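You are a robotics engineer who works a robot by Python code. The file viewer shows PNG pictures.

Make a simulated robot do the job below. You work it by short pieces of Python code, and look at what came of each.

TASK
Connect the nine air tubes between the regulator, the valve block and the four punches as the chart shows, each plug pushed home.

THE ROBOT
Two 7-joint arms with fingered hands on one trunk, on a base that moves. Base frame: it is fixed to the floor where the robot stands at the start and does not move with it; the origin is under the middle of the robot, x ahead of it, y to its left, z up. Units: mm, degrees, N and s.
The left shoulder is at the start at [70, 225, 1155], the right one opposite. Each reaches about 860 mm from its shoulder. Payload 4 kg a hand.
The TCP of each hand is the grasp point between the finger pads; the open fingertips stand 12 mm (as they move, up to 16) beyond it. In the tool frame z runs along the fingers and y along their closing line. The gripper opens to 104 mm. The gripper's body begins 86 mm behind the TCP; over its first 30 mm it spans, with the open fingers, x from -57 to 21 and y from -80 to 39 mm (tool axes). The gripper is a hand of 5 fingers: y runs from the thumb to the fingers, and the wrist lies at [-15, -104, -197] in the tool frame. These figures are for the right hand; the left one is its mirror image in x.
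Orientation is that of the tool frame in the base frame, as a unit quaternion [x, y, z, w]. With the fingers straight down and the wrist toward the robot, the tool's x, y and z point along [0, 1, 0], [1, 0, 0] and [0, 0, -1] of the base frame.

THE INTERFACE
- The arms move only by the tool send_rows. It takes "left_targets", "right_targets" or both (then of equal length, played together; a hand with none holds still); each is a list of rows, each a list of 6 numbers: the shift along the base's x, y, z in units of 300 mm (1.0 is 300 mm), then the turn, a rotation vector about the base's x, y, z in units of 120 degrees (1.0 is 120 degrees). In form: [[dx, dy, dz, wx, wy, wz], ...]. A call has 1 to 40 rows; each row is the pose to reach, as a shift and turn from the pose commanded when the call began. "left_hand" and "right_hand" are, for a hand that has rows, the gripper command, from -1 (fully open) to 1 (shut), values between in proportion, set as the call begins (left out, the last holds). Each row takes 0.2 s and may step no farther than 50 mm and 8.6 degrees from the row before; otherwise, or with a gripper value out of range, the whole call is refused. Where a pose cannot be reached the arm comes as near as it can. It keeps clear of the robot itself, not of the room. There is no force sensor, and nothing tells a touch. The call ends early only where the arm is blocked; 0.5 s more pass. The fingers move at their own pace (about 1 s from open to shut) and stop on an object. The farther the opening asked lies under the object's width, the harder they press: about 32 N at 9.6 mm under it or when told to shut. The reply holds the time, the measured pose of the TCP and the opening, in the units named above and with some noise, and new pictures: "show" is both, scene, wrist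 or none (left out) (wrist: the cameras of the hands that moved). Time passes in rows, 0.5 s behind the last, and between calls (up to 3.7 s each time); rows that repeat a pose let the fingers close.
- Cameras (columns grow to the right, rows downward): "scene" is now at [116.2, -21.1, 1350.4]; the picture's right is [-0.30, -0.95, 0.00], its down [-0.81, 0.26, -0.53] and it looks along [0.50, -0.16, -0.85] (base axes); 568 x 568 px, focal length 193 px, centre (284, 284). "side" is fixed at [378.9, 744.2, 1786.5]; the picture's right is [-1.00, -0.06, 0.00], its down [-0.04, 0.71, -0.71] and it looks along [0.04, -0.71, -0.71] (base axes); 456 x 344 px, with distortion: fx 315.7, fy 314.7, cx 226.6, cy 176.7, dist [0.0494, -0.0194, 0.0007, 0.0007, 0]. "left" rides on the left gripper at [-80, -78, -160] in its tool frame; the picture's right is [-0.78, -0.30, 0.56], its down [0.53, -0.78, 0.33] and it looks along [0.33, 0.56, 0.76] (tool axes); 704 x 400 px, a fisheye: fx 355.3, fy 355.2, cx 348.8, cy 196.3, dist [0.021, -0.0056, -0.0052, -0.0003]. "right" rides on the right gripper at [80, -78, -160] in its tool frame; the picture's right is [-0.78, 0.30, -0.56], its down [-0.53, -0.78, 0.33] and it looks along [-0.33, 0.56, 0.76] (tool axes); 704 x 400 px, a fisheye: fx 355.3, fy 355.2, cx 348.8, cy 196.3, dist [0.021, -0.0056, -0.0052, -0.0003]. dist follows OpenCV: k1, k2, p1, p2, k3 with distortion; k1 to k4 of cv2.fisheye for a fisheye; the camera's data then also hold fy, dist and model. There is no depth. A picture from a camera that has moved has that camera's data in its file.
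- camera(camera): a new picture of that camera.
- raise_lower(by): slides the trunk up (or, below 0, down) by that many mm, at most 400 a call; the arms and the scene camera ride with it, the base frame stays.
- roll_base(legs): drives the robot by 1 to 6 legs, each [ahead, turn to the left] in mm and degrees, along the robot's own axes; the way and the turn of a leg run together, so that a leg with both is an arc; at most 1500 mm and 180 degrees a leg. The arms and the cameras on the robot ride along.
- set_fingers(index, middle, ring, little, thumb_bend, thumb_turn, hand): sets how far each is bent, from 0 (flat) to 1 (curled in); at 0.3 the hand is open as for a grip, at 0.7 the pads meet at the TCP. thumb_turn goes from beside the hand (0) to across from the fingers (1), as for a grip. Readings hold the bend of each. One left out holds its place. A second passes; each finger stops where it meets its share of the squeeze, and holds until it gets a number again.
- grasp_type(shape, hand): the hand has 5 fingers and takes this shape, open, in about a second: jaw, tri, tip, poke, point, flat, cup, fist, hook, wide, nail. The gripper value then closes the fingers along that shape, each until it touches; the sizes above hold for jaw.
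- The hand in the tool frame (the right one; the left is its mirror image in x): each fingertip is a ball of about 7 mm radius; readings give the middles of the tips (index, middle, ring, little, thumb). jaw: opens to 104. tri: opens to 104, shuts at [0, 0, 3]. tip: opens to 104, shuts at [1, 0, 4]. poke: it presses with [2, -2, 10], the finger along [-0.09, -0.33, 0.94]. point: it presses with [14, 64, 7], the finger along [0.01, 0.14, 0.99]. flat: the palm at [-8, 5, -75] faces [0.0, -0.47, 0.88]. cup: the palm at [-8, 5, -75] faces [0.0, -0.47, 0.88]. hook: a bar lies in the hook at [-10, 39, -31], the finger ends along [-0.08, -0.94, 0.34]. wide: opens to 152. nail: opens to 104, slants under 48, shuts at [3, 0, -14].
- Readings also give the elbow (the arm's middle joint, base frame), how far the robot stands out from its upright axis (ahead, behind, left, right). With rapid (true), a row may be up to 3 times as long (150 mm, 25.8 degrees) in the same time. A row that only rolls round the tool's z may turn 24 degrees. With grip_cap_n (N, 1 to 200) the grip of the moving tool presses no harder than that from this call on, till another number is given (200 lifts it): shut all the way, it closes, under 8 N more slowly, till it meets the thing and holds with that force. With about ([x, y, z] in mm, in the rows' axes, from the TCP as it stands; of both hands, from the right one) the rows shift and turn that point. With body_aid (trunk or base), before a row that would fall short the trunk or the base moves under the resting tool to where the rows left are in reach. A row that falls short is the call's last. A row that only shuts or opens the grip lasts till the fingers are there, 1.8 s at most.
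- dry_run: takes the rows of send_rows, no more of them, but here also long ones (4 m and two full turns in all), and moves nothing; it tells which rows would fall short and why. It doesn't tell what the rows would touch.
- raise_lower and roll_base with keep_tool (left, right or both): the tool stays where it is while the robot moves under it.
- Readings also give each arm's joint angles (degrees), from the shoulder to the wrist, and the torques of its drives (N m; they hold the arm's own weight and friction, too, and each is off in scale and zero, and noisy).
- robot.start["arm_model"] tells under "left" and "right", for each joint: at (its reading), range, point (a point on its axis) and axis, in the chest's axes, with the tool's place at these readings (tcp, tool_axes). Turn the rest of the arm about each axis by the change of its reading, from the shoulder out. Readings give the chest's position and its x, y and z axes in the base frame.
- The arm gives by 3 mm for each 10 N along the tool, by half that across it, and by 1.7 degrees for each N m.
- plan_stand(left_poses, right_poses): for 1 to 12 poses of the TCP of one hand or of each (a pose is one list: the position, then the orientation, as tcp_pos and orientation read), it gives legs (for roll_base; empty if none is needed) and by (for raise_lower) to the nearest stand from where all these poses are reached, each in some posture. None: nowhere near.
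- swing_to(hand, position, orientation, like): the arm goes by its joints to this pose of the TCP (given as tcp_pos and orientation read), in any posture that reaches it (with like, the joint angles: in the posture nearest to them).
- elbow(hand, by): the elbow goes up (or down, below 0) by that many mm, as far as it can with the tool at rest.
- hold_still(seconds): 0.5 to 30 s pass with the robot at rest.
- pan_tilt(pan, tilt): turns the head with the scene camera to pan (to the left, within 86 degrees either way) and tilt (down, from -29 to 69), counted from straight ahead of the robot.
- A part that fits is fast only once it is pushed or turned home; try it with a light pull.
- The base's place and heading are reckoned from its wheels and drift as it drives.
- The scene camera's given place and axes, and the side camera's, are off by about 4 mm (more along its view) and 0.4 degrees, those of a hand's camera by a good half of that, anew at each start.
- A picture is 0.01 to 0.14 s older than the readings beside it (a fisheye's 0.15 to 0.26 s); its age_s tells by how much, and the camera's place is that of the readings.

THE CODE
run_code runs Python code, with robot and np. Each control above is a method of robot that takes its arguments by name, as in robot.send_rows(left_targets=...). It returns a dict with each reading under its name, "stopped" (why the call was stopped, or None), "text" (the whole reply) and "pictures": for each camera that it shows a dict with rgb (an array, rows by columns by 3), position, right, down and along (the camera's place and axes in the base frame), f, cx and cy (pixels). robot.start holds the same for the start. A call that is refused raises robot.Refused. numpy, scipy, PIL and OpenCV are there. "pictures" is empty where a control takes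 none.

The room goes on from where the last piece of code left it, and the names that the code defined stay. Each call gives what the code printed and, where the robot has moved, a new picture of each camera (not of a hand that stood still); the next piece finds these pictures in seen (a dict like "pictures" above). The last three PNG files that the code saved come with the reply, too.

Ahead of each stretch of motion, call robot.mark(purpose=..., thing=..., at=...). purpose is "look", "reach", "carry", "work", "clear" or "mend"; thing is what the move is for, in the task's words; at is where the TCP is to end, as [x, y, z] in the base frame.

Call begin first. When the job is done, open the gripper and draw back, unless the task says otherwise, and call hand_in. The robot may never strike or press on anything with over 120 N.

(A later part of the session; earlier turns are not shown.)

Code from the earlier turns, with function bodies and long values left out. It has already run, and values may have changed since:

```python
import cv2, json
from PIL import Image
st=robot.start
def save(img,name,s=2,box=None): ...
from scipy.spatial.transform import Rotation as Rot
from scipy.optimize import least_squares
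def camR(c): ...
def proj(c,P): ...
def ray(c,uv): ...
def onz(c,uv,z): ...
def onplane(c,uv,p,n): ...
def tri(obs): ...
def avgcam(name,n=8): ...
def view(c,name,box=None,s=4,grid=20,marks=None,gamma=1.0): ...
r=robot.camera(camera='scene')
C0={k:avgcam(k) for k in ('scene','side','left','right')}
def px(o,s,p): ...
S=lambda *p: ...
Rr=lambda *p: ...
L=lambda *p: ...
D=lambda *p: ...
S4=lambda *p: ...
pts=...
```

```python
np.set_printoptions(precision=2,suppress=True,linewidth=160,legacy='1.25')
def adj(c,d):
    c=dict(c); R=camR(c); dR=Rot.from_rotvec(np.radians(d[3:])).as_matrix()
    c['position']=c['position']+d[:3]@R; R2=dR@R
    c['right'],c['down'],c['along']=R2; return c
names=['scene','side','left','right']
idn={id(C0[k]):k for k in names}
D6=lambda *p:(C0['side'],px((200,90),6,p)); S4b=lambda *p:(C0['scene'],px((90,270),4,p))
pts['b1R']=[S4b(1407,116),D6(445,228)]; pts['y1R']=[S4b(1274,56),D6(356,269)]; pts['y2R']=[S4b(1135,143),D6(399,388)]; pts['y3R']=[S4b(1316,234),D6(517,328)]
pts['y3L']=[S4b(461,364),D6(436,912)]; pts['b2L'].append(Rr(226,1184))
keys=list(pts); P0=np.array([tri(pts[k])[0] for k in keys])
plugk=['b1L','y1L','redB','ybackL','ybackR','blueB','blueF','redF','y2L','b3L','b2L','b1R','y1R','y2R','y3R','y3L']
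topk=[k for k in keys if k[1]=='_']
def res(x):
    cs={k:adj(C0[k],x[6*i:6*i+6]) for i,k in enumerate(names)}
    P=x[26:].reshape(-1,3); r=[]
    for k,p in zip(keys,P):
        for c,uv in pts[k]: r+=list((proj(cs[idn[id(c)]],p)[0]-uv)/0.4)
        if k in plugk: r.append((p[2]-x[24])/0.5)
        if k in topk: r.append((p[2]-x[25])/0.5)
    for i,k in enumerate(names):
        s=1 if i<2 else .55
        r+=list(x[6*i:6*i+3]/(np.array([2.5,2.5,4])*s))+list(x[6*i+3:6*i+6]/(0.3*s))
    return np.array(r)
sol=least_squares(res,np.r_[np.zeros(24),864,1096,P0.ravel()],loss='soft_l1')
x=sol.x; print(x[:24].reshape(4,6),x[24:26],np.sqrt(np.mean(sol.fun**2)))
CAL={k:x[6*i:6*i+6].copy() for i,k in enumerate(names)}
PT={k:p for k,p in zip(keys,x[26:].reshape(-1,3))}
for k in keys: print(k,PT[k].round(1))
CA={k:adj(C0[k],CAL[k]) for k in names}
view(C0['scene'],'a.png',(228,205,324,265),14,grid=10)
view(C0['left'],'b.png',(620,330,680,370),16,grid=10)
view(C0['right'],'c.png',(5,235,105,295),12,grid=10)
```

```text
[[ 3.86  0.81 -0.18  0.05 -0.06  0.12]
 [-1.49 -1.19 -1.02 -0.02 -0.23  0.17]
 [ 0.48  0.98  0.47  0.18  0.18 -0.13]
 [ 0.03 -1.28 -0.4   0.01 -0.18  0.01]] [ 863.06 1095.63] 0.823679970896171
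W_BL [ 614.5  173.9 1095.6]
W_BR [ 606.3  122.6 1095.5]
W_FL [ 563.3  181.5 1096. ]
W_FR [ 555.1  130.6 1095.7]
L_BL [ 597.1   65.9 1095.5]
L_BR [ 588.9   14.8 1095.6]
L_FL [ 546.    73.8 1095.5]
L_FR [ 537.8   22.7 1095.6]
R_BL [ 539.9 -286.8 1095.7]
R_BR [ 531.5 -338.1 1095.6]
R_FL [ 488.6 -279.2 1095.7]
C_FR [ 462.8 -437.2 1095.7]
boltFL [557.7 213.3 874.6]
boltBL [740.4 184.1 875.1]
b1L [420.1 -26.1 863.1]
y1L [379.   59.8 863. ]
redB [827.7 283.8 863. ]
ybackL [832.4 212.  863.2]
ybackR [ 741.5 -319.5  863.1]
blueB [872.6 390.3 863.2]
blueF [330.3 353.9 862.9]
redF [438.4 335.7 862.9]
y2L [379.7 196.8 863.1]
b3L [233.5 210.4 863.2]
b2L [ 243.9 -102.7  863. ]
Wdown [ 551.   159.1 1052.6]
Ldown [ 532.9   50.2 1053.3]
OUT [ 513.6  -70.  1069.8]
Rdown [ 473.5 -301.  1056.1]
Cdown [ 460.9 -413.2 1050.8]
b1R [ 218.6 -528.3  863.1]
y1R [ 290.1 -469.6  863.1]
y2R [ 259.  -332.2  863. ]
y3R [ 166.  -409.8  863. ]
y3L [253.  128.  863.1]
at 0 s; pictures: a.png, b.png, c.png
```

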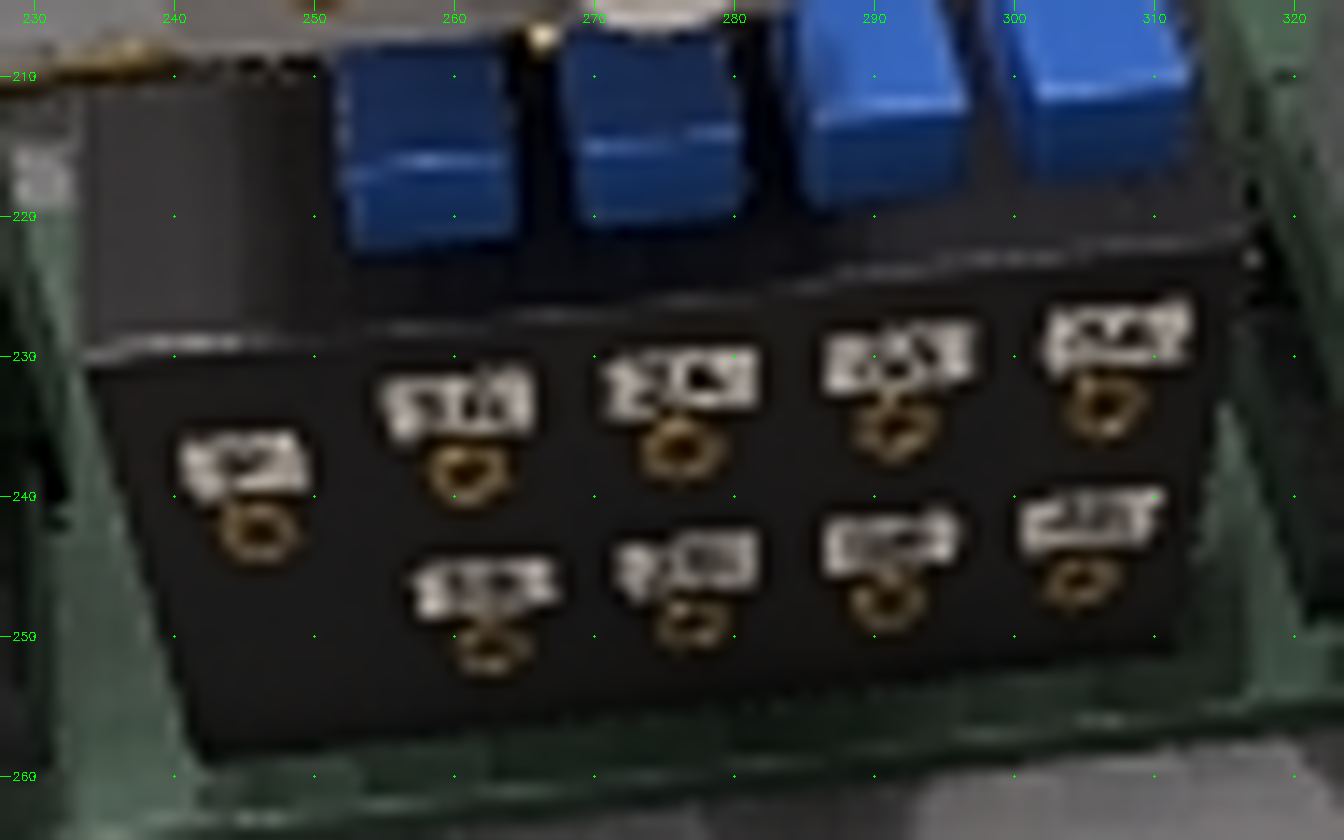

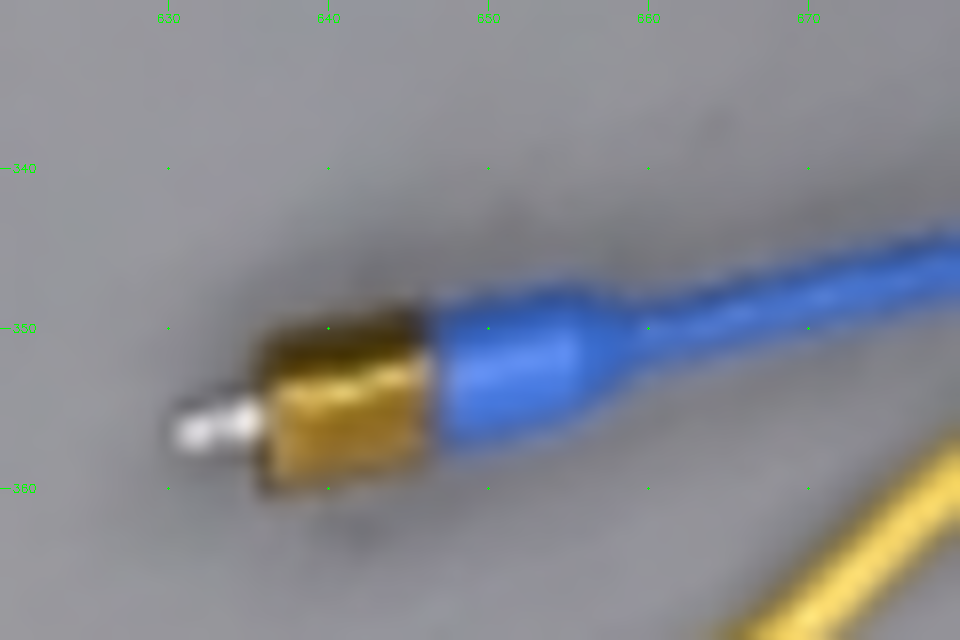

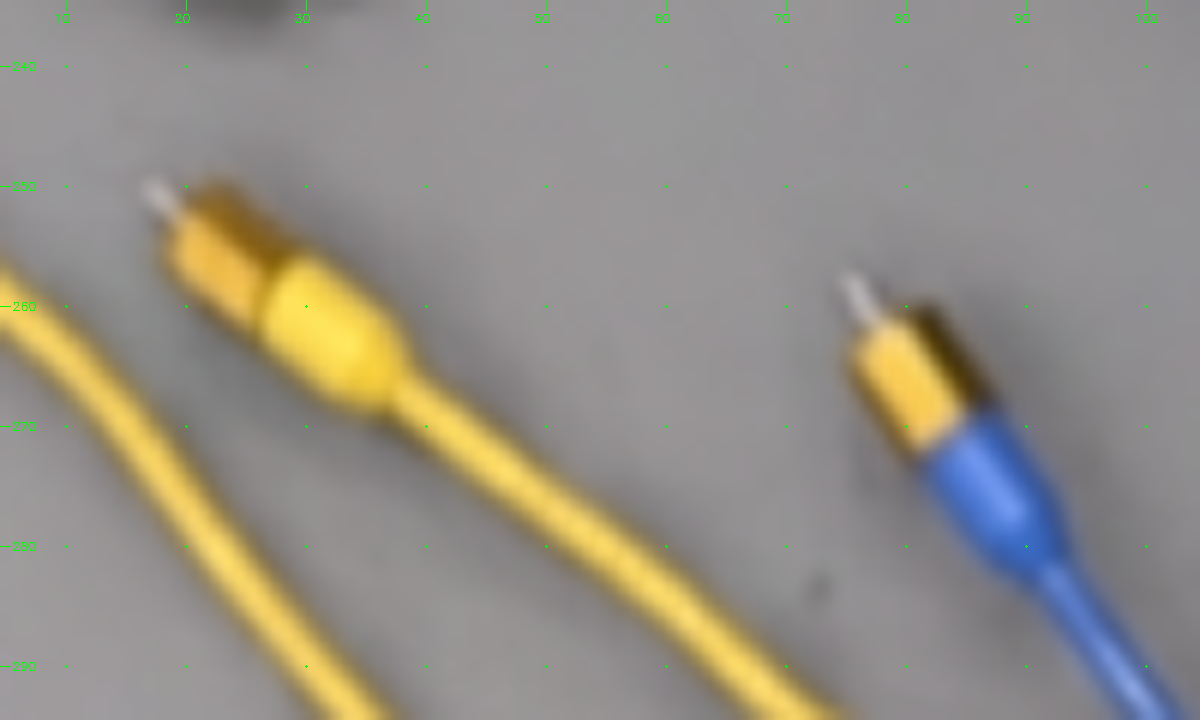

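```python
ZP=863.0
q=onz(CA['left'],[px((620,330),16,p) for p in [(175,434),(262,420),(430,385),(585,358),(635,342),(345,318),(360,482),(500,298),(520,440),(800,272),(812,335)]],ZP)
print('len',[np.linalg.norm(q[i]-q[0]).round(1) for i in range(5)],'w',[np.linalg.norm(q[i]-q[i+1]).round(1) for i in (5,7,9)])
yaw=np.arctan2(-100.5,618.7); n=np.array([np.cos(yaw),np.sin(yaw),0]); lf=np.array([-n[1],n[0],0]); Z=np.array([0,0,1.])
rig=lambda p:np.array([np.array(p)@n,np.array(p)@lf,np.array(p)[2]])
for k in topk+['Wdown','Ldown','OUT','Rdown','Cdown','boltFL','boltBL','ybackL']: print(k,rig(PT[k]).round(1))
def T(o): 
    return tri([(CA[idn[id(c)]],uv) for c,uv in o])
V=lambda *p:(C0['scene'],px((228,205),14,p))
for k,o in {'valveTL':[V(88,360),Rr(326,530),L(977,720)],'valveTR':[V(1255,238),Rr(722,874)],'regTL':[S(634,191),Rr(377,456),L(1117,634)],'regTR':[S(875,170),Rr(612,663)],'gauge':[S(825,248),Rr(515,668)],'knob':[S(741,50),Rr(585,438)],'valveBL':[V(200,760),Rr(335,625)],
 'post':[Rr(513,278),L(632,408),D(388,640)],'chartBL':[(C0['scene'],px((110,0),4,(235,468))),L(372,138),D(330,474)],'chartBR':[(C0['scene'],px((110,0),4,(960,432))),D(493,245)],'tableBL':[L(46,551),D(120,988)]}.items():
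    P,e=T(o); print(k,P.round(1),rig(P).round(1),np.array(e).ravel())
print(onz(CA['side'],[px((0,0),3,p) for p in [(862,1020),(912,341),(680,313)]],856))
```

```text
len [0.0, 8.5, 25.0, 40.4, 45.5] w [15.0, 13.2, 6.0]
W_BL [ 578.7  270.2 1095.6]
W_BR [ 578.8  218.2 1095.5]
W_FL [ 526.9  269.5 1096. ]
W_FR [ 527.   217.9 1095.7]
L_BL [ 578.8  160.8 1095.5]
L_BR [ 578.9  109.  1095.6]
L_FL [ 527.1  160.4 1095.5]
L_FR [ 527.2  108.6 1095.6]
R_BL [ 578.9 -196.6 1095.7]
R_BR [ 578.8 -248.5 1095.6]
R_FL [ 527.  -197.2 1095.7]
C_FR [ 526.9 -357.3 1095.7]
Wdown [ 518.3  245.4 1052.6]
Ldown [ 518.   135.  1053.3]
OUT [ 518.2   13.2 1069.8]
Rdown [ 515.7 -221.2 1056.1]
Cdown [ 521.2 -333.9 1050.8]
boltFL [516.3 300.  874.6]
boltBL [701.3 300.4 875.1]
ybackL [787.6 342.7 863.2]
valveTL [523.1 -16.2 991.2] [518.9  67.9 991.2] [ 0.   0.2 -0.4 -0.5  0.6 -0.6]
valveTR [ 486.2 -237.7  994. ] [ 518.  -156.6  994. ] [-0.1  0.   0.1  0.1]
regTL [ 517.9  -46.  1106.2] [ 518.6   37.7 1106.2] [-0.1  0.5  0.2 -1.1  1.1 -0.2]
regTR [ 501.7 -149.2 1107.3] [ 519.2  -66.9 1107.3] [-0.1 -0.   0.1  0.2]
gauge [ 490.8 -122.4 1082.3] [ 504.   -42.2 1082.3] [-0.  -0.   0.1  0.1]
knob [ 545.4 -104.2 1142.6] [ 555.   -15.4 1142.6] [ 0.   0.  -0.  -0.1]
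valveBL [520.8 -17.9 875. ] [516.9  65.8 875. ] [ 0.8  0.1 -0.9 -1.3]
post [773.1  31.8 856.6] [758.  155.4 856.6] [-0.3 -1.5  0.5 -3.   1.4  0.9]
chartBL [ 760.7   63.5 1165. ] [ 740.7  184.7 1165. ] [ 0.   0.1  0.   0.2 -0.1 -0.1]
chartBR [ 688.  -388.5 1166.4] [ 741.4 -273.1 1166.4] [ 0.8 -1.4  0.   0.8]
tableBL [917.5 439.  849. ] [835.2 580.4 849. ] [ 0.4  0.8 -0.8 -0.3]
[[ 228.44  433.49  856.  ]
 [  54.05 -676.96  856.  ]
 [ 460.78 -742.27  856.  ]]
at 0 s; pictures: none, as the robot has not moved
```

```python
AF=518.5
unrig=lambda a,b,z:a*n+b*lf+z*Z
pp={'P':V(258,531),'1A':V(466,474),'2A':V(682,448),'3A':V(895,428),'4A':V(1105,406),'1B':V(489,648),'2B':V(690,624),'3B':V(886,601),'4B':V(1080,579),
'WD':S(203,343),'WU':S(275,445),'LD':S(447,319),'LU':S(493,423),'OUT':S(703,264),'RD':S(1185,249),'RU':S(1153,355),'CD':S(1393,232),'CU':S(1340,336)}
PORT={}
for k,(c,uv) in pp.items():
    PORT[k]=onplane(CA['scene'],uv,AF*n,n)[0]; print(k,rig(PORT[k]).round(1),PORT[k].round(1))
AM=st['arm_model']
def fk(h,q,full=False):
    m=AM[h]; R=np.eye(3); t=np.zeros(3); pts=[]; axs=[]
    for i in range(7):
        p=np.array(m['point'][i]); a=np.array(m['axis'][i]); a=a/np.linalg.norm(a)
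        pts.append(R@p+t); axs.append(R@a)
        Ri=Rot.from_rotvec(a*np.radians(q[i]-m['at'][i])).as_matrix()
        t=R@(p-Ri@p)+t; R=R@Ri
    P=R@np.array(m['tcp'])+t; Rt=R@np.array(m['tool_axes']).T
    return (P,Rt,np.array(pts),np.array(axs)) if full else (P,Rt)
for h in ('left','right'):
    P,R,pts_,axs=fk(h,AM[h]['at'],True); print(h,R,np.linalg.norm(np.diff(pts_,axis=0),axis=1)); print((pts_-P)@R,axs@R)
    print(fk(h,[0]*7,True))
```

```text
P [518.5  43.9 943.3] [518.8 -39.8 943.3]
1A [518.5   0.4 953.1] [511.9 -82.7 953.1]
2A [518.5 -43.7 954. ] [ 504.8 -126.2  954. ]
3A [518.5 -87.6 953.4] [ 497.7 -169.6  953.4]
4A [ 518.5 -131.5  953.4] [ 490.7 -212.9  953.4]
1B [518.5   0.6 900.7] [511.9 -82.5 900.7]
2B [518.5 -43.7 901.3] [ 504.8 -126.3  901.3]
3B [518.5 -87.4 901.8] [ 497.8 -169.4  901.8]
4B [ 518.5 -131.1  902. ] [ 490.8 -212.6  902. ]
WD [ 518.5  244.8 1052.1] [ 551.   158.5 1052.1]
WU [518.5 245.6 987.7] [551.2 159.3 987.7]
LD [ 518.5  135.1 1052.9] [ 533.5   50.2 1052.9]
LU [518.5 135.3 987.7] [533.5  50.4 987.7]
OUT [ 518.5   13.3 1069.6] [ 513.9  -70.  1069.6]
RD [ 518.5 -222.5 1054. ] [ 476.1 -302.8 1054. ]
RU [ 518.5 -223.1  988.7] [ 476.  -303.3  988.7]
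CD [ 518.5 -332.  1052.8] [ 458.6 -410.8 1052.8]
CU [ 518.5 -331.8  988.8] [ 458.6 -410.6  988.8]
left [[-0.  1.  0.]
 [ 1.  0. -0.]
 [-0.  0. -1.]] [ 70.    98.96 231.89 101.14 210.79  54.98]
[[  22.36 -525.91  108.05]
 [  92.36 -525.9   108.04]
 [ 123.75 -433.5    91.64]
 [ 183.93 -215.99   38.36]
 [ 136.11 -168.28  -36.93]
 [  14.99 -104.48 -197.21]
 [  14.99  -71.38 -153.31]] [[-1.   -0.    0.  ]
 [ 0.   -0.18 -0.98]
 [-0.32 -0.93  0.17]
 [-0.68  0.35  0.65]
 [ 0.57 -0.3   0.76]
 [-0.77 -0.51  0.38]
 [-0.   -0.6  -0.8 ]]
(array([  34.81,  209.97, -860.23]), array([[-0. ,  0.8, -0.6],
       [ 1. , -0. , -0. ],
       [-0. , -0.6, -0.8]]), array([[  69.8 ,  155.1 ,    0.1 ],
       [  69.81,  225.1 ,    0.09],
       [  69.77,  225.02,  -98.87],
       [  89.83,  225.03, -329.88],
       [  69.93,  225.02, -429.05],
       [  69.97,  224.99, -639.84],
       [  70.  ,  224.99, -694.82]]), array([[ 0., -1.,  0.],
       [ 1.,  0.,  0.],
       [-0.,  0.,  1.],
       [-0., -1.,  0.],
       [-0.,  0.,  1.],
       [ 0., -1.,  0.],
       [-0.,  0.,  1.]]))
right [[-0.  1.  0.]
 [ 1.  0.  0.]
 [ 0.  0. -1.]] [ 70.    98.98 231.91 101.13 210.88  54.98]
[[  62.84 -389.72  120.62]
 [  -7.16 -389.72  120.62]
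 [ -77.87 -325.93   93.63]
 [-231.28 -170.43   15.77]
 [-169.69 -139.71  -58.33]
 [ -14.99 -104.36 -197.22]
 [ -14.99  -71.27 -153.31]] [[-1.   -0.   -0.  ]
 [-0.    0.39  0.92]
 [-0.71  0.64 -0.27]
 [-0.39 -0.69 -0.61]
 [ 0.73  0.17 -0.66]
 [ 0.59 -0.65  0.49]
 [-0.    0.6   0.8 ]]
(array([  34.57, -210.01, -860.26]), array([[ 0. ,  0.8, -0.6],
       [ 1. , -0. , -0. ],
       [-0. , -0.6, -0.8]]), array([[  69.8 , -154.9 ,    0.1 ],
       [  69.79, -224.9 ,    0.11],
       [  69.81, -224.92,  -98.87],
       [  89.83, -224.96, -329.91],
       [  69.85, -224.95, -429.05],
       [  69.88, -224.99, -639.94],
       [  69.89, -224.99, -694.92]]), array([[ 0., -1.,  0.],
       [-1., -0., -0.],
       [ 0., -0., -1.],
       [ 0., -1.,  0.],
       [ 0., -0., -1.],
       [ 0., -1.,  0.],
       [ 0., -0., -1.]]))
at 0 s; pictures: none, as the robot has not moved
```

```python
def unit(v): v=np.array(v,float); return v/np.linalg.norm(v)
SG={'right':1,'left':-1}
def gR(h,d,t=50,u=Z,roll=0):
    d=unit(d); u=unit(u-(u@d)*d); u=Rot.from_rotvec(d*np.radians(roll)).apply(u)
    s,c=np.sin(np.radians(t)),np.cos(np.radians(t))
    z=s*d-c*u; x=-SG[h]*(c*d+s*u); return np.c_[x,np.cross(z,x),z]
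def _rot(a,th):
    K=np.array([[0,-a[2],a[1]],[a[2],0,-a[0]],[-a[1],a[0],0]]); return np.eye(3)+np.sin(th)*K+(1-np.cos(th))*K@K
AMn={h:dict(p=np.array(AM[h]['point']),a=np.array([unit(a) for a in AM[h]['axis']]),at=np.array(AM[h]['at']),rg=np.array(AM[h]['range']),tcp=np.array(AM[h]['tcp']),R=np.array(AM[h]['tool_axes']).T) for h in AM}
def fk(h,q,full=False):
    m=AMn[h]; R=np.eye(3); t=np.zeros(3); pts=np.zeros((7,3)); axs=np.zeros((7,3))
    for i in range(7):
        p=m['p'][i]; a=m['a'][i]; pts[i]=R@p+t; axs[i]=R@a
        Ri=_rot(a,np.radians(q[i]-m['at'][i])); t=R@(p-Ri@p)+t; R=R@Ri
    P=R@m['tcp']+t; Rt=R@m['R']
    return (P,Rt,pts,axs) if full else (P,Rt)
def ik(h,P,R,q0,it=60,center=0.3):
    m=AMn[h]; q=np.array(q0,float); lo,hi=m['rg'].T; mid=(lo+hi)/2; hw=(hi-lo)/2
    for k in range(it):
        p,Rt,pts,axs=fk(h,q,True)
        e=np.r_[(P-p)/300,Rot.from_matrix(R@Rt.T).as_rotvec()]
        J=np.r_[np.cross(axs,p-pts).T/300,axs.T]
        Ji=J.T@np.linalg.inv(J@J.T+1e-3*np.eye(6))
        g=-((q-mid)/hw)**5*(center if k<it-8 else 0)
        dq=Ji@e+(np.eye(7)-Ji@J)@g
        dq*=min(1,0.35/max(1e-9,np.abs(dq).max()))
        q=np.clip(q+np.degrees(dq),lo,hi)
    p,Rt,pts,axs=fk(h,q,True)
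    err=np.linalg.norm(P-p)+np.degrees(Rot.from_matrix(R@Rt.T).magnitude())*3
    return q,err,np.min(np.minimum(q-lo,hi-q)),pts
# plug tips and directions on the table
def plugpose(c,tip,rear):
    q=onz(c,[tip,rear],ZP); d=unit(q[0]-q[1]); return q[0],d
s4=lambda *p:px((90,270),4,p); d3=lambda *p:px((0,0),3,p); d6=lambda *p:px((200,90),6,p)
PL={'y2L':(PT['y2L'],(380,202)),'y1L':(PT['y1L'],(582,138)),'b1L':(PT['b1L'],(692,69)),'b2L':(PT['b2L'],(872,256)),'y3L':(PT['y3L'],(510,357)),'b3L':(PT['b3L'],(372,437)),
'y2R':(PT['y2R'],(1095,147)),'y1R':(PT['y1R'],(1235,62)),'b1R':(PT['b1R'],(1365,113)),'y3R':(PT['y3R'],(1270,238))}
PLUG={}
for k,(p,r_) in PL.items():
    q=onz(CA['scene'],s4(*r_),ZP)[0]; d=unit((p-q)*[1,1,0]); PLUG[k]=(p+16.8*d,d)
for k,a,b in [('b2R',(505,152),(497,215)),('b3R',(553,396),(546,450))]:
    p,d=plugpose(CA['side'],d6(*a),d6(*b)); PLUG[k]=(p+16.8*d,d)
for k,a,b in [('blueF',(751,924),(700,923)),('redF',(641,897),(595,890)),('blueB',(184,930),(240,930)),('redB',(270,828),(320,837)),('ybL',(292,765),(310,735))]:
    p,d=plugpose(CA['side'],d3(*a),d3(*b)); PLUG[k]=(p+16.8*d,d)
for k,(p,d) in PLUG.items(): print(k,p.round(0),round(np.degrees(np.arctan2(d[1],d[0]))))
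seeds={'left':[AM['left']['at'],[30,40,-30,90,0,0,0],[30,40,-40,90,90,-60,0],[30,40,-40,90,-90,60,0]],'right':[AM['right']['at'],[30,40,-30,90,0,0,0],[30,40,-40,90,90,-60,0],[30,40,-40,90,-90,60,0]]}
def best(h,P,R,chest,hd=0):
    Rz=_rot(Z,np.radians(-hd)); out=[]
    for s in seeds[h]:
        q,e,mg,pts=ik(h,Rz@(P-chest),Rz@R,s,40); out.append((e>2,-mg if e<=2 else e,q,e,mg,pts))
    o=min(out,key=lambda a:a[:2]); return o[2:]
import time; t0=time.time()
for chest in [(0,0,1154),(-150,0,1154),(-150,-60,1254)]:
    print('chest',chest)
    for k in ['y1L','y1R','y2L','y2R','y3L','y3R','b1L','b1R','b2L','b2R','b3L','b3R']:
        h='left' if k[-1]=='L' else 'right'; p,d=PLUG[k]
        q,e,mg,pts=best(h,p-33*d,gR(h,d),np.array(chest)); print(k,round(e),round(mg),q.round(0),'el',pts[3].round(0),'wr',pts[5].round(0))
    for h,k in [('left','WU'),('left','4B'),('left','1B'),('right','2B'),('right','CU'),('right','CD'),('left','WD')]:
        q,e,mg,pts=best(h,PORT[k]-25*n,gR(h,n),np.array(chest)); print(h,k,round(e),round(mg),q.round(0),'el',pts[3].round(0),'wr',pts[5].round(0))
print(time.time()-t0)
```

```text
y2L [384. 213. 863.] 75
y1L [379.  77. 863.] 89
b1L [426. -10. 863.] 69
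b2L [247. -86. 863.] 81
y3L [256. 145. 863.] 79
b3L [237. 227. 863.] 80
y2R [ 256. -349.  863.] -101
y1R [ 288. -486.  863.] -98
b1R [ 212. -544.  863.] -113
y3R [ 162. -426.  863.] -102
b2R [ 158. -663.  863.] -98
b3R [ 144. -345.  863.] -100
blueF [313. 356. 863.] -178
redF [422. 338. 863.] 175
blueB [889. 391. 863.] 3
redB [846. 281. 863.] -8
ybL [836. 226. 863.] 80
chest (0, 0, 1154)
y1L 0 7 [ 101.  -16. -126.  108.   76. -108.  105.] el [379. 117.  47.] wr [ 271.  -96. -153.]
y1R 31 0 [   7.   88.  -54.  144.   -3. -102.   62.] el [  84. -554.  -24.] wr [ 218. -311. -163.]
y2L 0 7 [-13.  -2. -37. 137. -59. -88. -20.] el [  12.  200. -324.] wr [ 237.   72. -153.]
y2R 53 0 [-31.   2. -21. 144. -65. -90.  -9.] el [ -84. -228. -293.] wr [ 197. -149. -185.]
y3L 0 9 [-32.  -6. -61. 135. -90. -91.  -5.] el [ -95.  174. -282.] wr [ 122.   -8. -153.]
y3R 114 0 [ -40.   73.  -37.  144.  -36. -115.   58.] el [  12. -537.  -93.] wr [ 105. -273. -229.]
b1L 0 5 [  11.  -18.  -60.  101.  -61. -103.   -3.] el [ 138.  105. -300.] wr [ 267. -137. -153.]
b1R 24 0 [  0. 102. -57. 144.   6. -99.  83.] el [  80. -551.   54.] wr [ 189. -353. -159.]
b2L 97 0 [ -15.  -23.  -75.   88.  -90. -112.   11.] el [  -3.   78. -287.] wr [  95. -209. -221.]
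b2R 0 11 [  20.  122. -100.  133.  -31.  -62.   98.] el [  11. -515.  148.] wr [  78. -475. -153.]
b3L 29 0 [  93.  -22. -140.  144.   77. -113.  150.] el [372.  92.   1.] wr [ 111.   60. -164.]
b3R 106 0 [-56.  26. -38. 144. -79. -98.  21.] el [-171. -360. -182.] wr [  49. -144. -221.]
left WU 0 21 [  38.   57.  -32.  123. -102.   53.  111.] el [ 200.  495. -141.] wr [404. 289. -28.]
left 4B 0 26 [ 62.   3. -85. 104.  19. -58. -10.] el [ 362.  225. -155.] wr [ 343.  -83. -114.]
left 1B 0 26 [ 48.  24. -68. 118.  27. -56. -31.] el [ 305.  340. -201.] wr [ 364.   47. -115.]
right 2B 0 8 [ 42.  56. -63. 136.  21. -51. -14.] el [ 209. -490. -141.] wr [ 324. -203. -114.]
right CU 0 20 [ 25. 119. -52. 124.  11.  20.  14.] el [  17. -520.  139.] wr [ 278. -487.  -27.]
right CD 0 20 [ 41. 120. -51. 124. -20.  27.  52.] el [ -20. -519.  122.] wr [ 278. -487.   37.]
left WD 0 21 [ 51.  58. -35. 123. -96.  58. 117.] el [ 223.  499. -104.] wr [404. 288.  36.]
chest (-150, 0, 1154)
y1L 0 9 [  91.   -5. -119.   85.   53. -106.   75.] el [397. 177.  -6.] wr [ 421.  -96. -153.]
y1R 0 20 [  1.  16.   6. 124. -28. -86. -19.] el [  95. -318. -316.] wr [ 358. -299. -153.]
y2L 0 23 [ 14.  -0. -29. 114. -42. -89. -17.] el [ 165.  214. -316.] wr [ 387.   72. -153.]
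y2R 0 16 [ -1.  -4. -12. 128. -56. -92. -18.] el [  84. -197. -329.] wr [ 337. -158. -153.]
y3L 0 13 [ -3. -10. -44. 122. -67. -96. -13.] el [  68.  154. -323.] wr [ 272.   -8. -153.]
y3R 3 0 [-18.   2.   1. 144. -44. -87. -19.] el [ -14. -237. -319.] wr [ 249. -234. -154.]
b1L 0 12 [  74.   -7.  -99.   78.   21. -103.   47.] el [381. 166. -93.] wr [ 417. -137. -153.]
b1R 0 18 [ -1.   9.  19. 126. -34. -86. -22.] el [  82. -283. -325.] wr [ 333. -343. -153.]
b2L 70 0 [  81.  -23. -112.   77.   51. -115.   78.] el [361.  79. -55.] wr [ 317. -209. -161.]
b2R 0 19 [ 17. 110. -68. 125.  -0. -60.  72.] el [  49. -542.   92.] wr [ 228. -475. -153.]
b3L 0 9 [-11.  -4. -34. 135. -61. -89. -19.] el [  23.  192. -325.] wr [ 252.   74. -153.]
b3R 17 0 [-22.   1. -20. 144. -61. -93. -13.] el [ -37. -224. -313.] wr [ 226. -153. -163.]
left WU 0 56 [ 59.  42. -48.  88. -92.  53.  92.] el [ 295.  437. -117.] wr [554. 289. -28.]
left 4B 0 23 [ 69.   0. -82.  74.  41. -37. -32.] el [ 379.  206. -115.] wr [ 493.  -83. -114.]
left 1B 0 44 [ 74.  21. -88.  87.  52. -29. -36.] el [374. 323. -87.] wr [ 514.   47. -115.]
right 2B 0 39 [ 65.  47. -78. 105.  39. -36. -24.] el [ 289. -452.  -99.] wr [ 474. -203. -114.]
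right CU 0 44 [ 86.  84. -90. 100. -59.  32.  78.] el [ 124. -551.   -4.] wr [ 428. -487.  -27.]
right CD 0 45 [ 98.  84. -92.  99. -62.  41.  86.] el [ 125. -551.    7.] wr [ 428. -487.   37.]
left WD 0 56 [ 68.  43. -49.  88. -90.  58.  97.] el [309. 438. -83.] wr [554. 288.  36.]
chest (-150, -60, 1254)
y1L 0 15 [ 19.  -8. -40.  83. -53. -93.  14.] el [ 190.  165. -302.] wr [ 421.  -36. -253.]
y1R 0 30 [ -5.  10.  -5. 114. -41. -77.  -3.] el [  59. -282. -325.] wr [ 358. -239. -253.]
y2L 0 34 [  6.  11. -27. 106. -37. -74.  -4.] el [ 122.  278. -322.] wr [ 387.  132. -253.]
y2R 0 21 [ -6.  -2. -22. 113. -61. -88.   5.] el [  55. -203. -329.] wr [ 337.  -98. -253.]
y3L 0 27 [ -7.   7. -41. 117. -56. -88.   5.] el [  46.  252. -329.] wr [ 272.   52. -253.]
y3R 0 15 [-20.  18. -22. 129. -51. -94.  14.] el [ -22. -319. -303.] wr [ 248. -173. -253.]
b1L 0 22 [ 40.  -0. -71.  77. -22. -93.  26.] el [ 287.  206. -248.] wr [ 417.  -77. -253.]
b1R 0 27 [-10.   7.   6. 117. -45. -79.  -1.] el [  32. -266. -326.] wr [ 333. -283. -253.]
b2L 0 2 [   7.  -21.  -60.   80.  -65. -102.   20.] el [ 118.   89. -297.] wr [ 265. -181. -253.]
b2R 0 24 [ -0.  90. -58. 120. -10. -75.  73.] el [  80. -555.  -18.] wr [ 228. -415. -253.]
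b3L 0 18 [-18.  11. -26. 126. -51. -76.  -1.] el [ -16.  277. -315.] wr [ 252.  134. -253.]
b3R 0 17 [-26.   2. -29. 127. -68. -88.  10.] el [ -57. -225. -305.] wr [ 221.  -96. -253.]
left WU 0 64 [ 47.  44. -43.  80. -84.  49.  72.] el [ 260.  446. -156.] wr [ 554.  349. -128.]
left 4B 0 31 [ 61.   8. -86.  74.  35. -26. -32.] el [ 358.  252. -160.] wr [ 493.  -23. -214.]
left 1B 0 49 [ 58.  26. -81.  82.  56. -22. -56.] el [ 331.  351. -159.] wr [ 514.  107. -215.]
right 2B 0 50 [ 51.  34. -75.  94.  21. -33. -19.] el [ 295. -394. -173.] wr [ 474. -143. -214.]
right CU 0 41 [ 22.  69. -30. 103. -90.  32.  92.] el [ 135. -529. -112.] wr [ 428. -427. -127.]
right CD 0 38 [  92.   80. -104.  106.  -72.   21.   93.] el [ 147. -546.   -2.] wr [ 428. -427.  -63.]
left WD 0 60 [ 54.  47. -44.  84. -84.  53.  80.] el [ 269.  455. -128.] wr [554. 348. -64.]
4.983523607254028
at 0 s; pictures: none, as the robot has not moved
```

```python
view(C0['side'],'a.png',(0,150,160,344),6,gamma=0.8)
view(C0['scene'],'b.png',(380,60,540,240),5,gamma=0.8)
view(C0['side'],'c.png',(270,100,456,344),5,gamma=0.6)
a=ray(CA['side'],[d3(540,10),d3(550,120)]); b=ray(CA['scene'],[px((90,130),4,(1510,60)),px((90,130),4,(1345,295))])
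print(np.degrees(np.arctan2(a[:,1],a[:,0])),np.degrees(np.arctan2(b[:,1],b[:,0])))
A=np.c_[unit(a.mean(0)[:2]),-unit(b.mean(0)[:2])]; s=np.linalg.solve(A,(CA['scene']['position']-CA['side']['position'])[:2])
cor=CA['side']['position'][:2]+s[0]*A[:,0]; print(cor,rig([*cor,0]))
q=onz(CA['left'],[px((290,50),3,p) for p in [(46,551),(520,315),(1100,38)]],856); print([rig(x).round(0) for x in q])
```

```text
[-79.21 -79.19] [-57.44 -57.55]
[ 703.6  -949.38] [ 846.72 -824.28    0.  ]
[array([834., 576., 856.]), array([840., 198., 856.]), array([ 834., -222.,  856.])]
at 0 s; pictures: a.png, b.png, c.png
```

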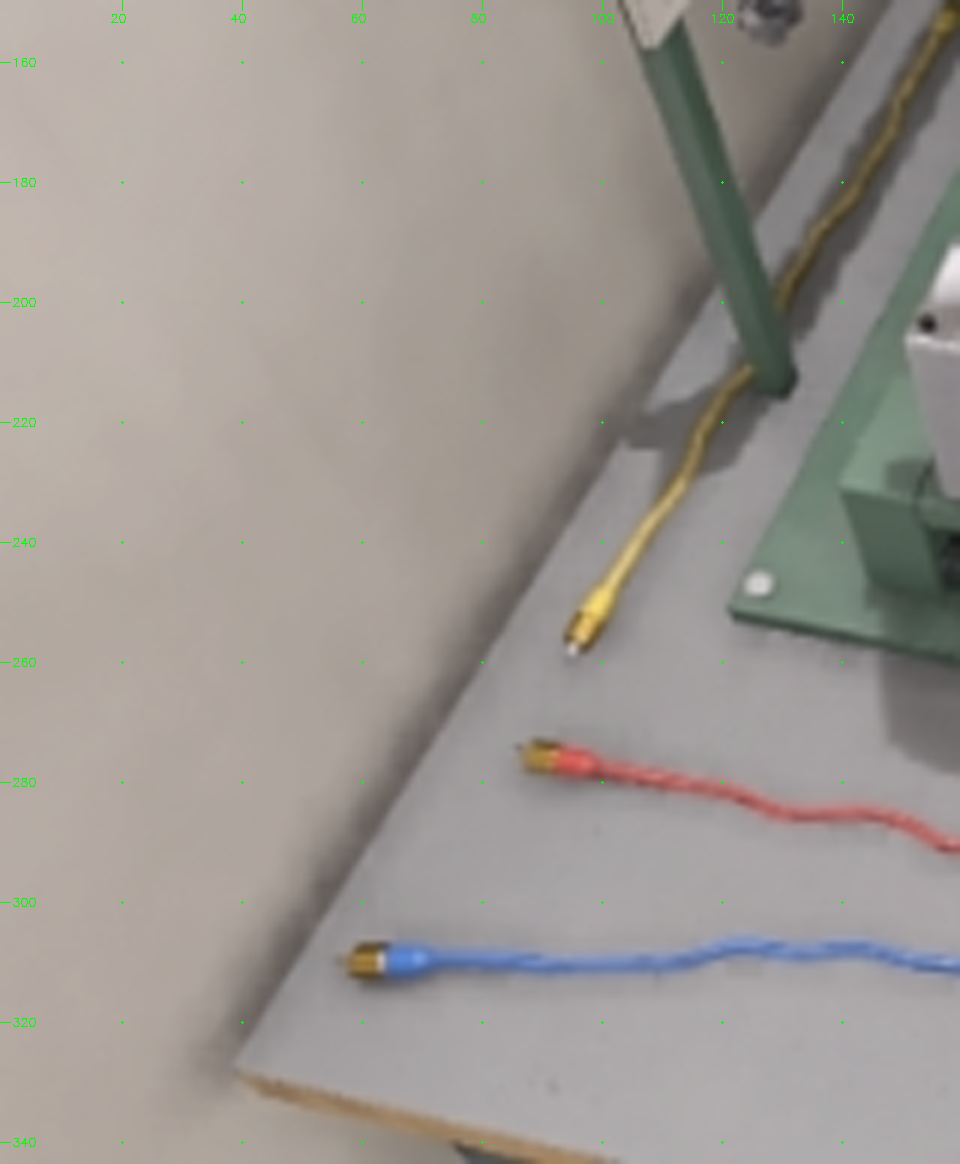

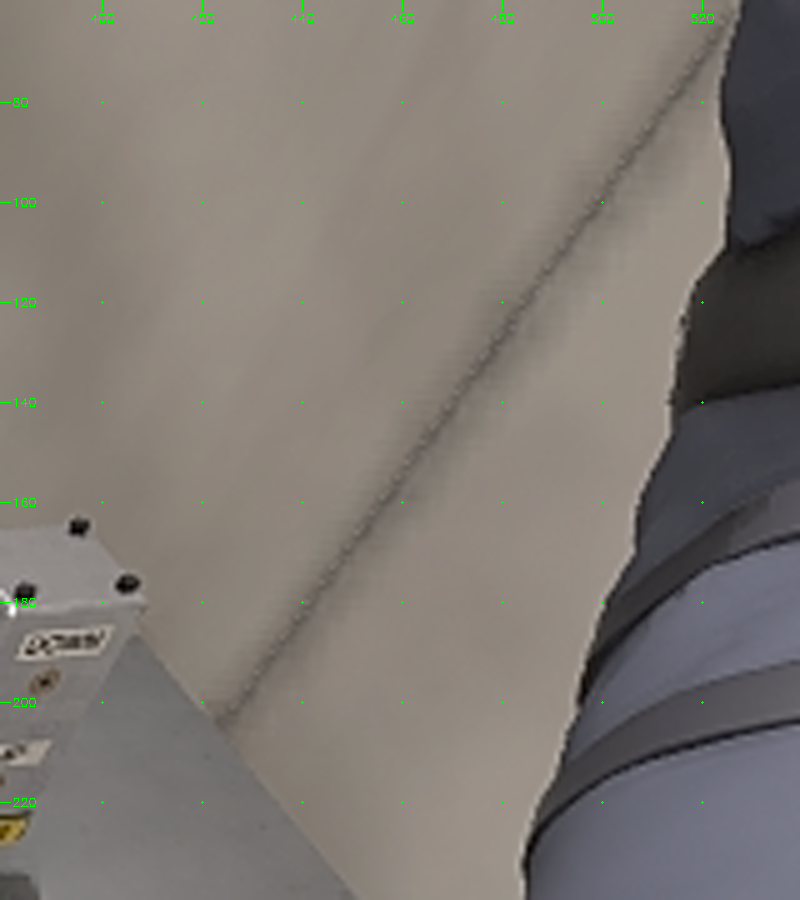

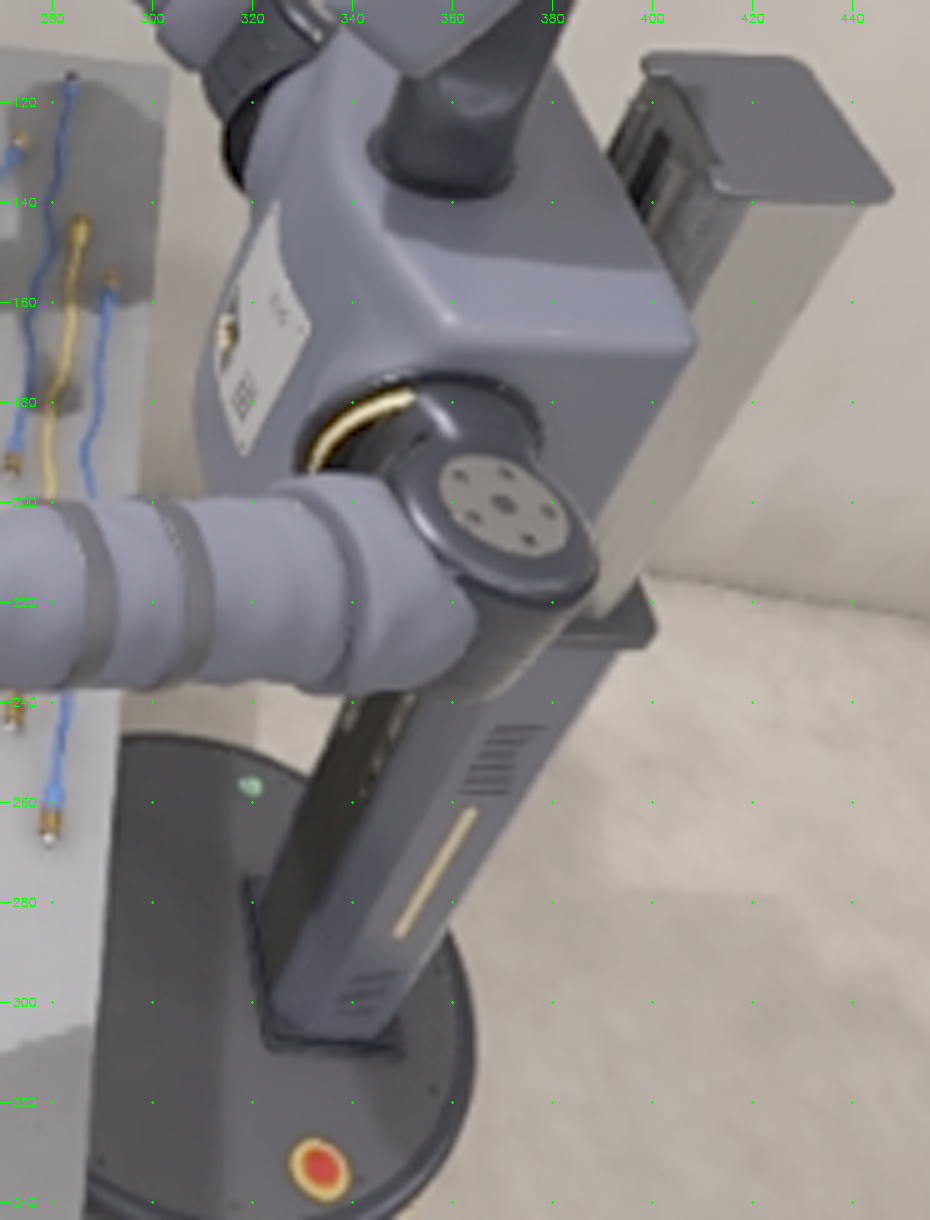

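```python
r=robot.camera(camera='left'); print([k for k in r])
ps=np.array([robot.camera(camera='left')['pictures']['left']['position'] for _ in range(6)]); print(ps.std(0),ps.mean(0))
CMD={}; LAST={}
def upd(r,reset=()):
    LAST.update({k:v for k,v in r.items() if k not in('pictures',)})
    for h in reset: CMD[h]=meas(h)
    if r.get('stopped'): print('STOPPED',r['stopped'])
    return r
def meas(h): return np.array(LAST[h+'_tcp_pos'],float),Rot.from_quat(LAST[h+'_orientation']).as_matrix()
def status(hs=('left','right')):
    for h in hs:
        P,R=meas(h); s=f"{h} tcp {P.round(1)} gap {LAST[h+'_finger_gap']} q {np.round(LAST[h+'_joint angles'])} el {np.round(LAST[h+'_elbow'])}"
        if h in CMD: s+=f" err(rig) {rig(P-CMD[h][0]).round(1)} rot {np.degrees(Rot.from_matrix(R@CMD[h][1].T).as_rotvec()).round(1)}"
        print(s)
    print('t',LAST['clock'],'base',LAST['robot x, y, heading'],'chest',LAST['chest position'])
upd(st,('left','right'))
robot.mark(purpose='reach',thing='yellow tube behind the rig',at=[831,195,863])
r=upd(robot.grasp_type(shape='tip',hand='left')); print(r['text'])
r=upd(robot.grasp_type(shape='tip',hand='right'))
r=upd(robot.raise_lower(by=100),('left','right'))
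r=upd(robot.roll_base(legs=[[100,0]]),('left','right')); print(r['text'])
```

```text
['stopped', 'text', 'taken', 'pictures']
[0. 0. 0.] [ 518.8   51.6 1423.4]
clock: 0.9
left_tcp_pos: [595.9, 132.0, 1262.5]
left_orientation: [0.707, 0.707, 0.0, 0.0]
left_finger_gap: 103.2
left_shape: tip
left_bend: [0.31, 0.9, 0.92, 0.92, 0.3, 0.97]
left_fingertips: [[-1.4, 58.1, 2.9], [8.5, -4.4, -42.4], [24.0, -9.2, -50.7], [35.9, -9.1, -56.1], [0.4, -59.0, 2.8]]
left_joint angles: [100.1, 18.5, -44.4, 76.9, 53.4, -115.2, 39.4]
left_joint torques: [16.58, -0.08, 5.41, 2.08, -0.37, 0.45, 0.05]
left_elbow: [379.9, 317.1, 1223.6]
right_tcp_pos: [460.4, -217.6, 1274.2]
right_orientation: [0.707, 0.707, 0.0, 0.0]
right_finger_gap: 103.4
right_shape: jaw
right_bend: [0.3, 0.3, 0.3, 0.3, 0.3, 0.97]
right_fingertips: [[6.3, 58.0, 3.6], [-11.3, 58.4, 4.2], [-28.3, 59.2, 0.4], [-42.4, 56.7, -19.8], [0.0, -59.6, 1.5]]
right_joint angles: [112.9, 45.6, -56.1, 103.7, -94.5, 115.2, -125.9]
right_joint torques: [12.57, -2.4, 5.5, -1.95, -0.68, -0.49, -0.04]
right_elbow: [288.9, -449.8, 1262.7]
trunk travel left (down, up): [-650.0, 290.0]
robot x, y, heading: [1.6, -3.4, -0.1]
stands out: [663.0, 270.0, 397.0, 529.0]
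chest position: [-0.5, -0.5, 1153.8]
chest axes: [[1.0, 0.0, -0.0001], [0.0, 1.0, 0.0001], [0.0001, -0.0001, 1.0]]
head pan, tilt: [-17.7, 58.3]
clock: 5.4
left_tcp_pos: [700.5, 133.4, 1361.4]
left_orientation: [0.707, 0.707, -0.002, -0.001]
left_finger_gap: 104.0
left_shape: tip
left_bend: [0.3, 0.93, 0.95, 0.96, 0.3, 0.97]
left_fingertips: [[-0.4, 57.7, 2.2], [9.4, -3.2, -47.1], [24.6, -7.6, -55.1], [35.7, -7.7, -61.9], [0.1, -59.9, 1.8]]
left_joint angles: [100.1, 18.6, -44.6, 76.9, 53.6, -115.1, 39.4]
left_joint torques: [16.36, 0.35, 5.62, 2.03, -0.28, 0.27, 0.13]
left_elbow: [481.2, 316.7, 1327.1]
right_tcp_pos: [564.0, -217.6, 1374.2]
right_orientation: [0.707, 0.707, -0.001, -0.001]
right_finger_gap: 104.1
right_shape: tip
right_bend: [0.3, 0.93, 0.95, 0.96, 0.3, 0.97]
right_fingertips: [[0.6, 58.3, 2.2], [-9.3, -4.5, -46.9], [-24.9, -7.4, -55.2], [-35.3, -7.9, -61.7], [0.1, -59.8, 2.6]]
right_joint angles: [112.9, 45.6, -56.2, 103.5, -94.5, 115.2, -125.9]
right_joint torques: [13.11, -2.54, 5.84, -1.72, -0.51, -0.37, 0.0]
right_elbow: [389.7, -448.1, 1360.3]
trunk travel left (down, up): [-750.0, 190.0]
robot x, y, heading: [100.4, 1.2, 0.1]
stands out: [666.0, 270.0, 397.0, 529.0]
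chest position: [104.9, 0.7, 1254.8]
chest axes: [[1.0, 0.0001, -0.0019], [-0.0001, 1.0, 0.0001], [0.0019, -0.0001, 1.0]]
head pan, tilt: [-17.7, 58.3]
at 5 s; pictures: scene, right, left, side
```

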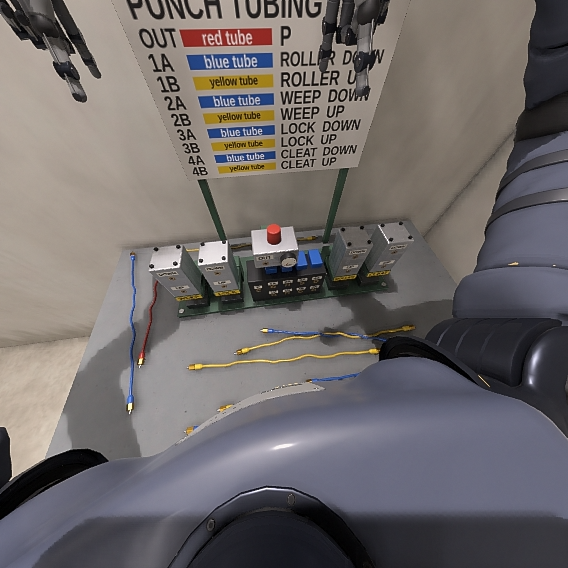

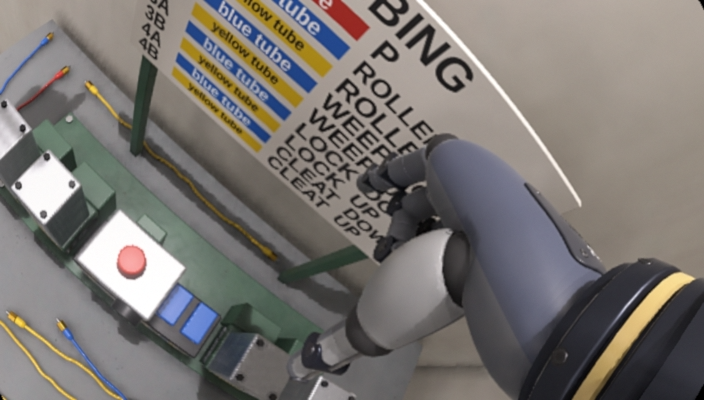

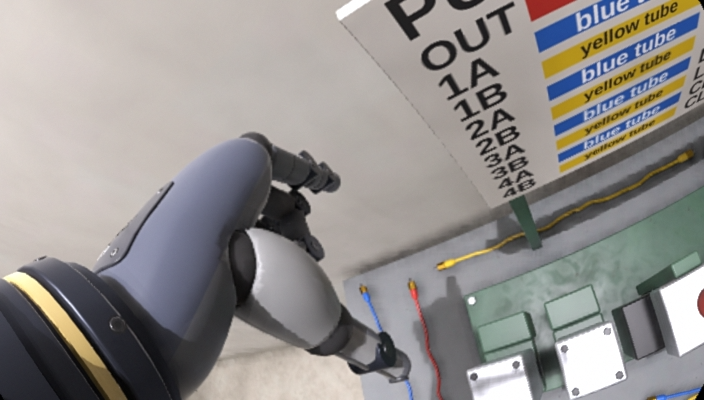

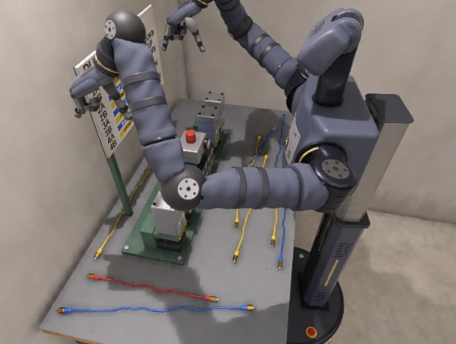

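```python
def getcam(name,nn=4):
    return adj(avgcam(name,nn),CAL[name])
RAW=[]   # raw pictures kept for calibration
def shot(name,nn=4):
    c=avgcam(name,nn); c['name']=name; c['base']=tuple(LAST['robot x, y, heading']); c['idx']=len(RAW); RAW.append(c)
    return adj(c,CAL[name])
def dense(h,wps,blend=40):
    # waypoints (P,R) -> dense blended path with a length measure
    W=[CMD[h]]+list(wps); Ps=[];Qs=[]
    for (p0,R0),(p1,R1) in zip(W[:-1],W[1:]):
        rv=Rot.from_matrix(R1@R0.T).as_rotvec(); Ln=max(np.linalg.norm(p1-p0),np.degrees(np.linalg.norm(rv))*5.5,1e-3); m=max(2,int(Ln/1.0))
        s=np.arange(m)/m; Ps.append(p0+np.outer(s,p1-p0)); Qs.append((Rot.from_rotvec(np.outer(s,rv))*Rot.from_matrix(R0)).as_quat())
    Ps=np.vstack(Ps+[W[-1][0]]); Qs=np.vstack(Qs+[Rot.from_matrix(W[-1][1]).as_quat()])
    for i in range(1,len(Qs)):
        if Qs[i]@Qs[i-1]<0: Qs[i]*=-1
    X=np.c_[Ps,Qs]; N=len(X); Y=X.copy()
    if len(wps)>1:
        for i in range(N):
            w=int(min(blend,i*0.5,(N-1-i)*0.5)); Y[i]=X[i-w:i+w+1].mean(0)
    return Y
def mkrows(h,Y,N,ease=True):
    s=np.arange(1,N+1)/N
    if ease and N>3:
        v=np.minimum(1,np.minimum(np.arange(N)+1,N-np.arange(N))/2.5); s=np.cumsum(v)/v.sum()
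    f=s*(len(Y)-1); X=np.array([np.interp(f,np.arange(len(Y)),Y[:,j]) for j in range(7)]).T
    P0,R0=CMD[h]; rv=(Rot.from_quat(X[:,3:])*Rot.from_matrix(R0).inv()).as_rotvec()
    return np.c_[(X[:,:3]-P0)/300,np.degrees(rv)/120]
def plan(step=40,blend=40,nrows=None,hold=0,ease=True,**hw):
    Ys={h:dense(h,w,blend) for h,w in hw.items()}
    Lm=max(len(Y) for Y in Ys.values())
    N=nrows or int(np.ceil(Lm/step))+(2 if Lm>step*1.5 and ease else 0)
    N=max(N,1)
    if N>40: raise ValueError(f'too long {N}')
    out={}
    for h,Y in Ys.items():
        rw=mkrows(h,Y,N,ease); out[h+'_targets']=rw.tolist()+[rw[-1].tolist()]*hold
    return out
def gv(mm): return float(np.clip(1-2*mm/104,-1,1))
def dry(**k):
    r=robot.dry_run(**plan(**k)); print(r['text']); return r
def go(grip={},cap=None,quiet=False,**k):
    a=plan(**k)
    for h,v in grip.items(): a[h+'_hand']=v
    if cap: a['grip_cap_n']=cap
    r=upd(robot.send_rows(**a))
    hs=[h for h in ('left','right') if h in k]
    for h in hs: CMD[h]=meas(h) if r.get('stopped') else (np.array(k[h][-1][0],float),k[h][-1][1])
    if r.get('stopped'): print(r['text'])
    if not quiet: status(hs)
    return r
cl=shot('left'); cr=shot('right'); cs=shot('scene')
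p,d=PLUG['ybL']
view(cl,'a.png',(400,230,500,300),12,grid=10,marks=proj(cl,[p,p-45*d,PT['boltBL'],PT['redB']]))
d0=unit([np.cos(np.radians(80)),np.sin(np.radians(80)),0]); Ryb=gR('left',d0,t=-12,roll=-8); print(Ryb)
Pyb=p-31*d
q,e,mg,pp_=ik('left',Pyb-np.array(LAST['chest position']),Ryb,LAST['left_joint angles']); print(q,e,mg,pp_+LAST['chest position'])
dry(left=[(Pyb+[-15,5,60],Ryb),(Pyb,Ryb)]);
```

```text
[[ 0.2   0.98  0.1 ]
 [ 0.96 -0.17 -0.23]
 [-0.21  0.14 -0.97]]
[ 50.55  26.62 -49.99  56.8   55.61 -39.33  10.11] 1.6729210283493134e-13 49.616287804539056 [[ 174.7   155.8  1254.9 ]
 [ 174.71  225.8  1254.9 ]
 [ 243.02  270.07 1198.63]
 [ 416.03  359.87 1073.03]
 [ 513.57  342.31 1052.81]
 [ 712.04  273.24 1036.4 ]
 [ 748.61  257.52  998.48]]
every row is in reach
left fingertips at the last pose, as now bent (base frame): [[884.0, 185.0, 870.0], [821.0, 215.0, 907.0], [820.0, 233.0, 911.0], [821.0, 245.0, 916.0], [769.0, 205.0, 854.0]]
at 5 s; pictures: scene, side, a.png
```

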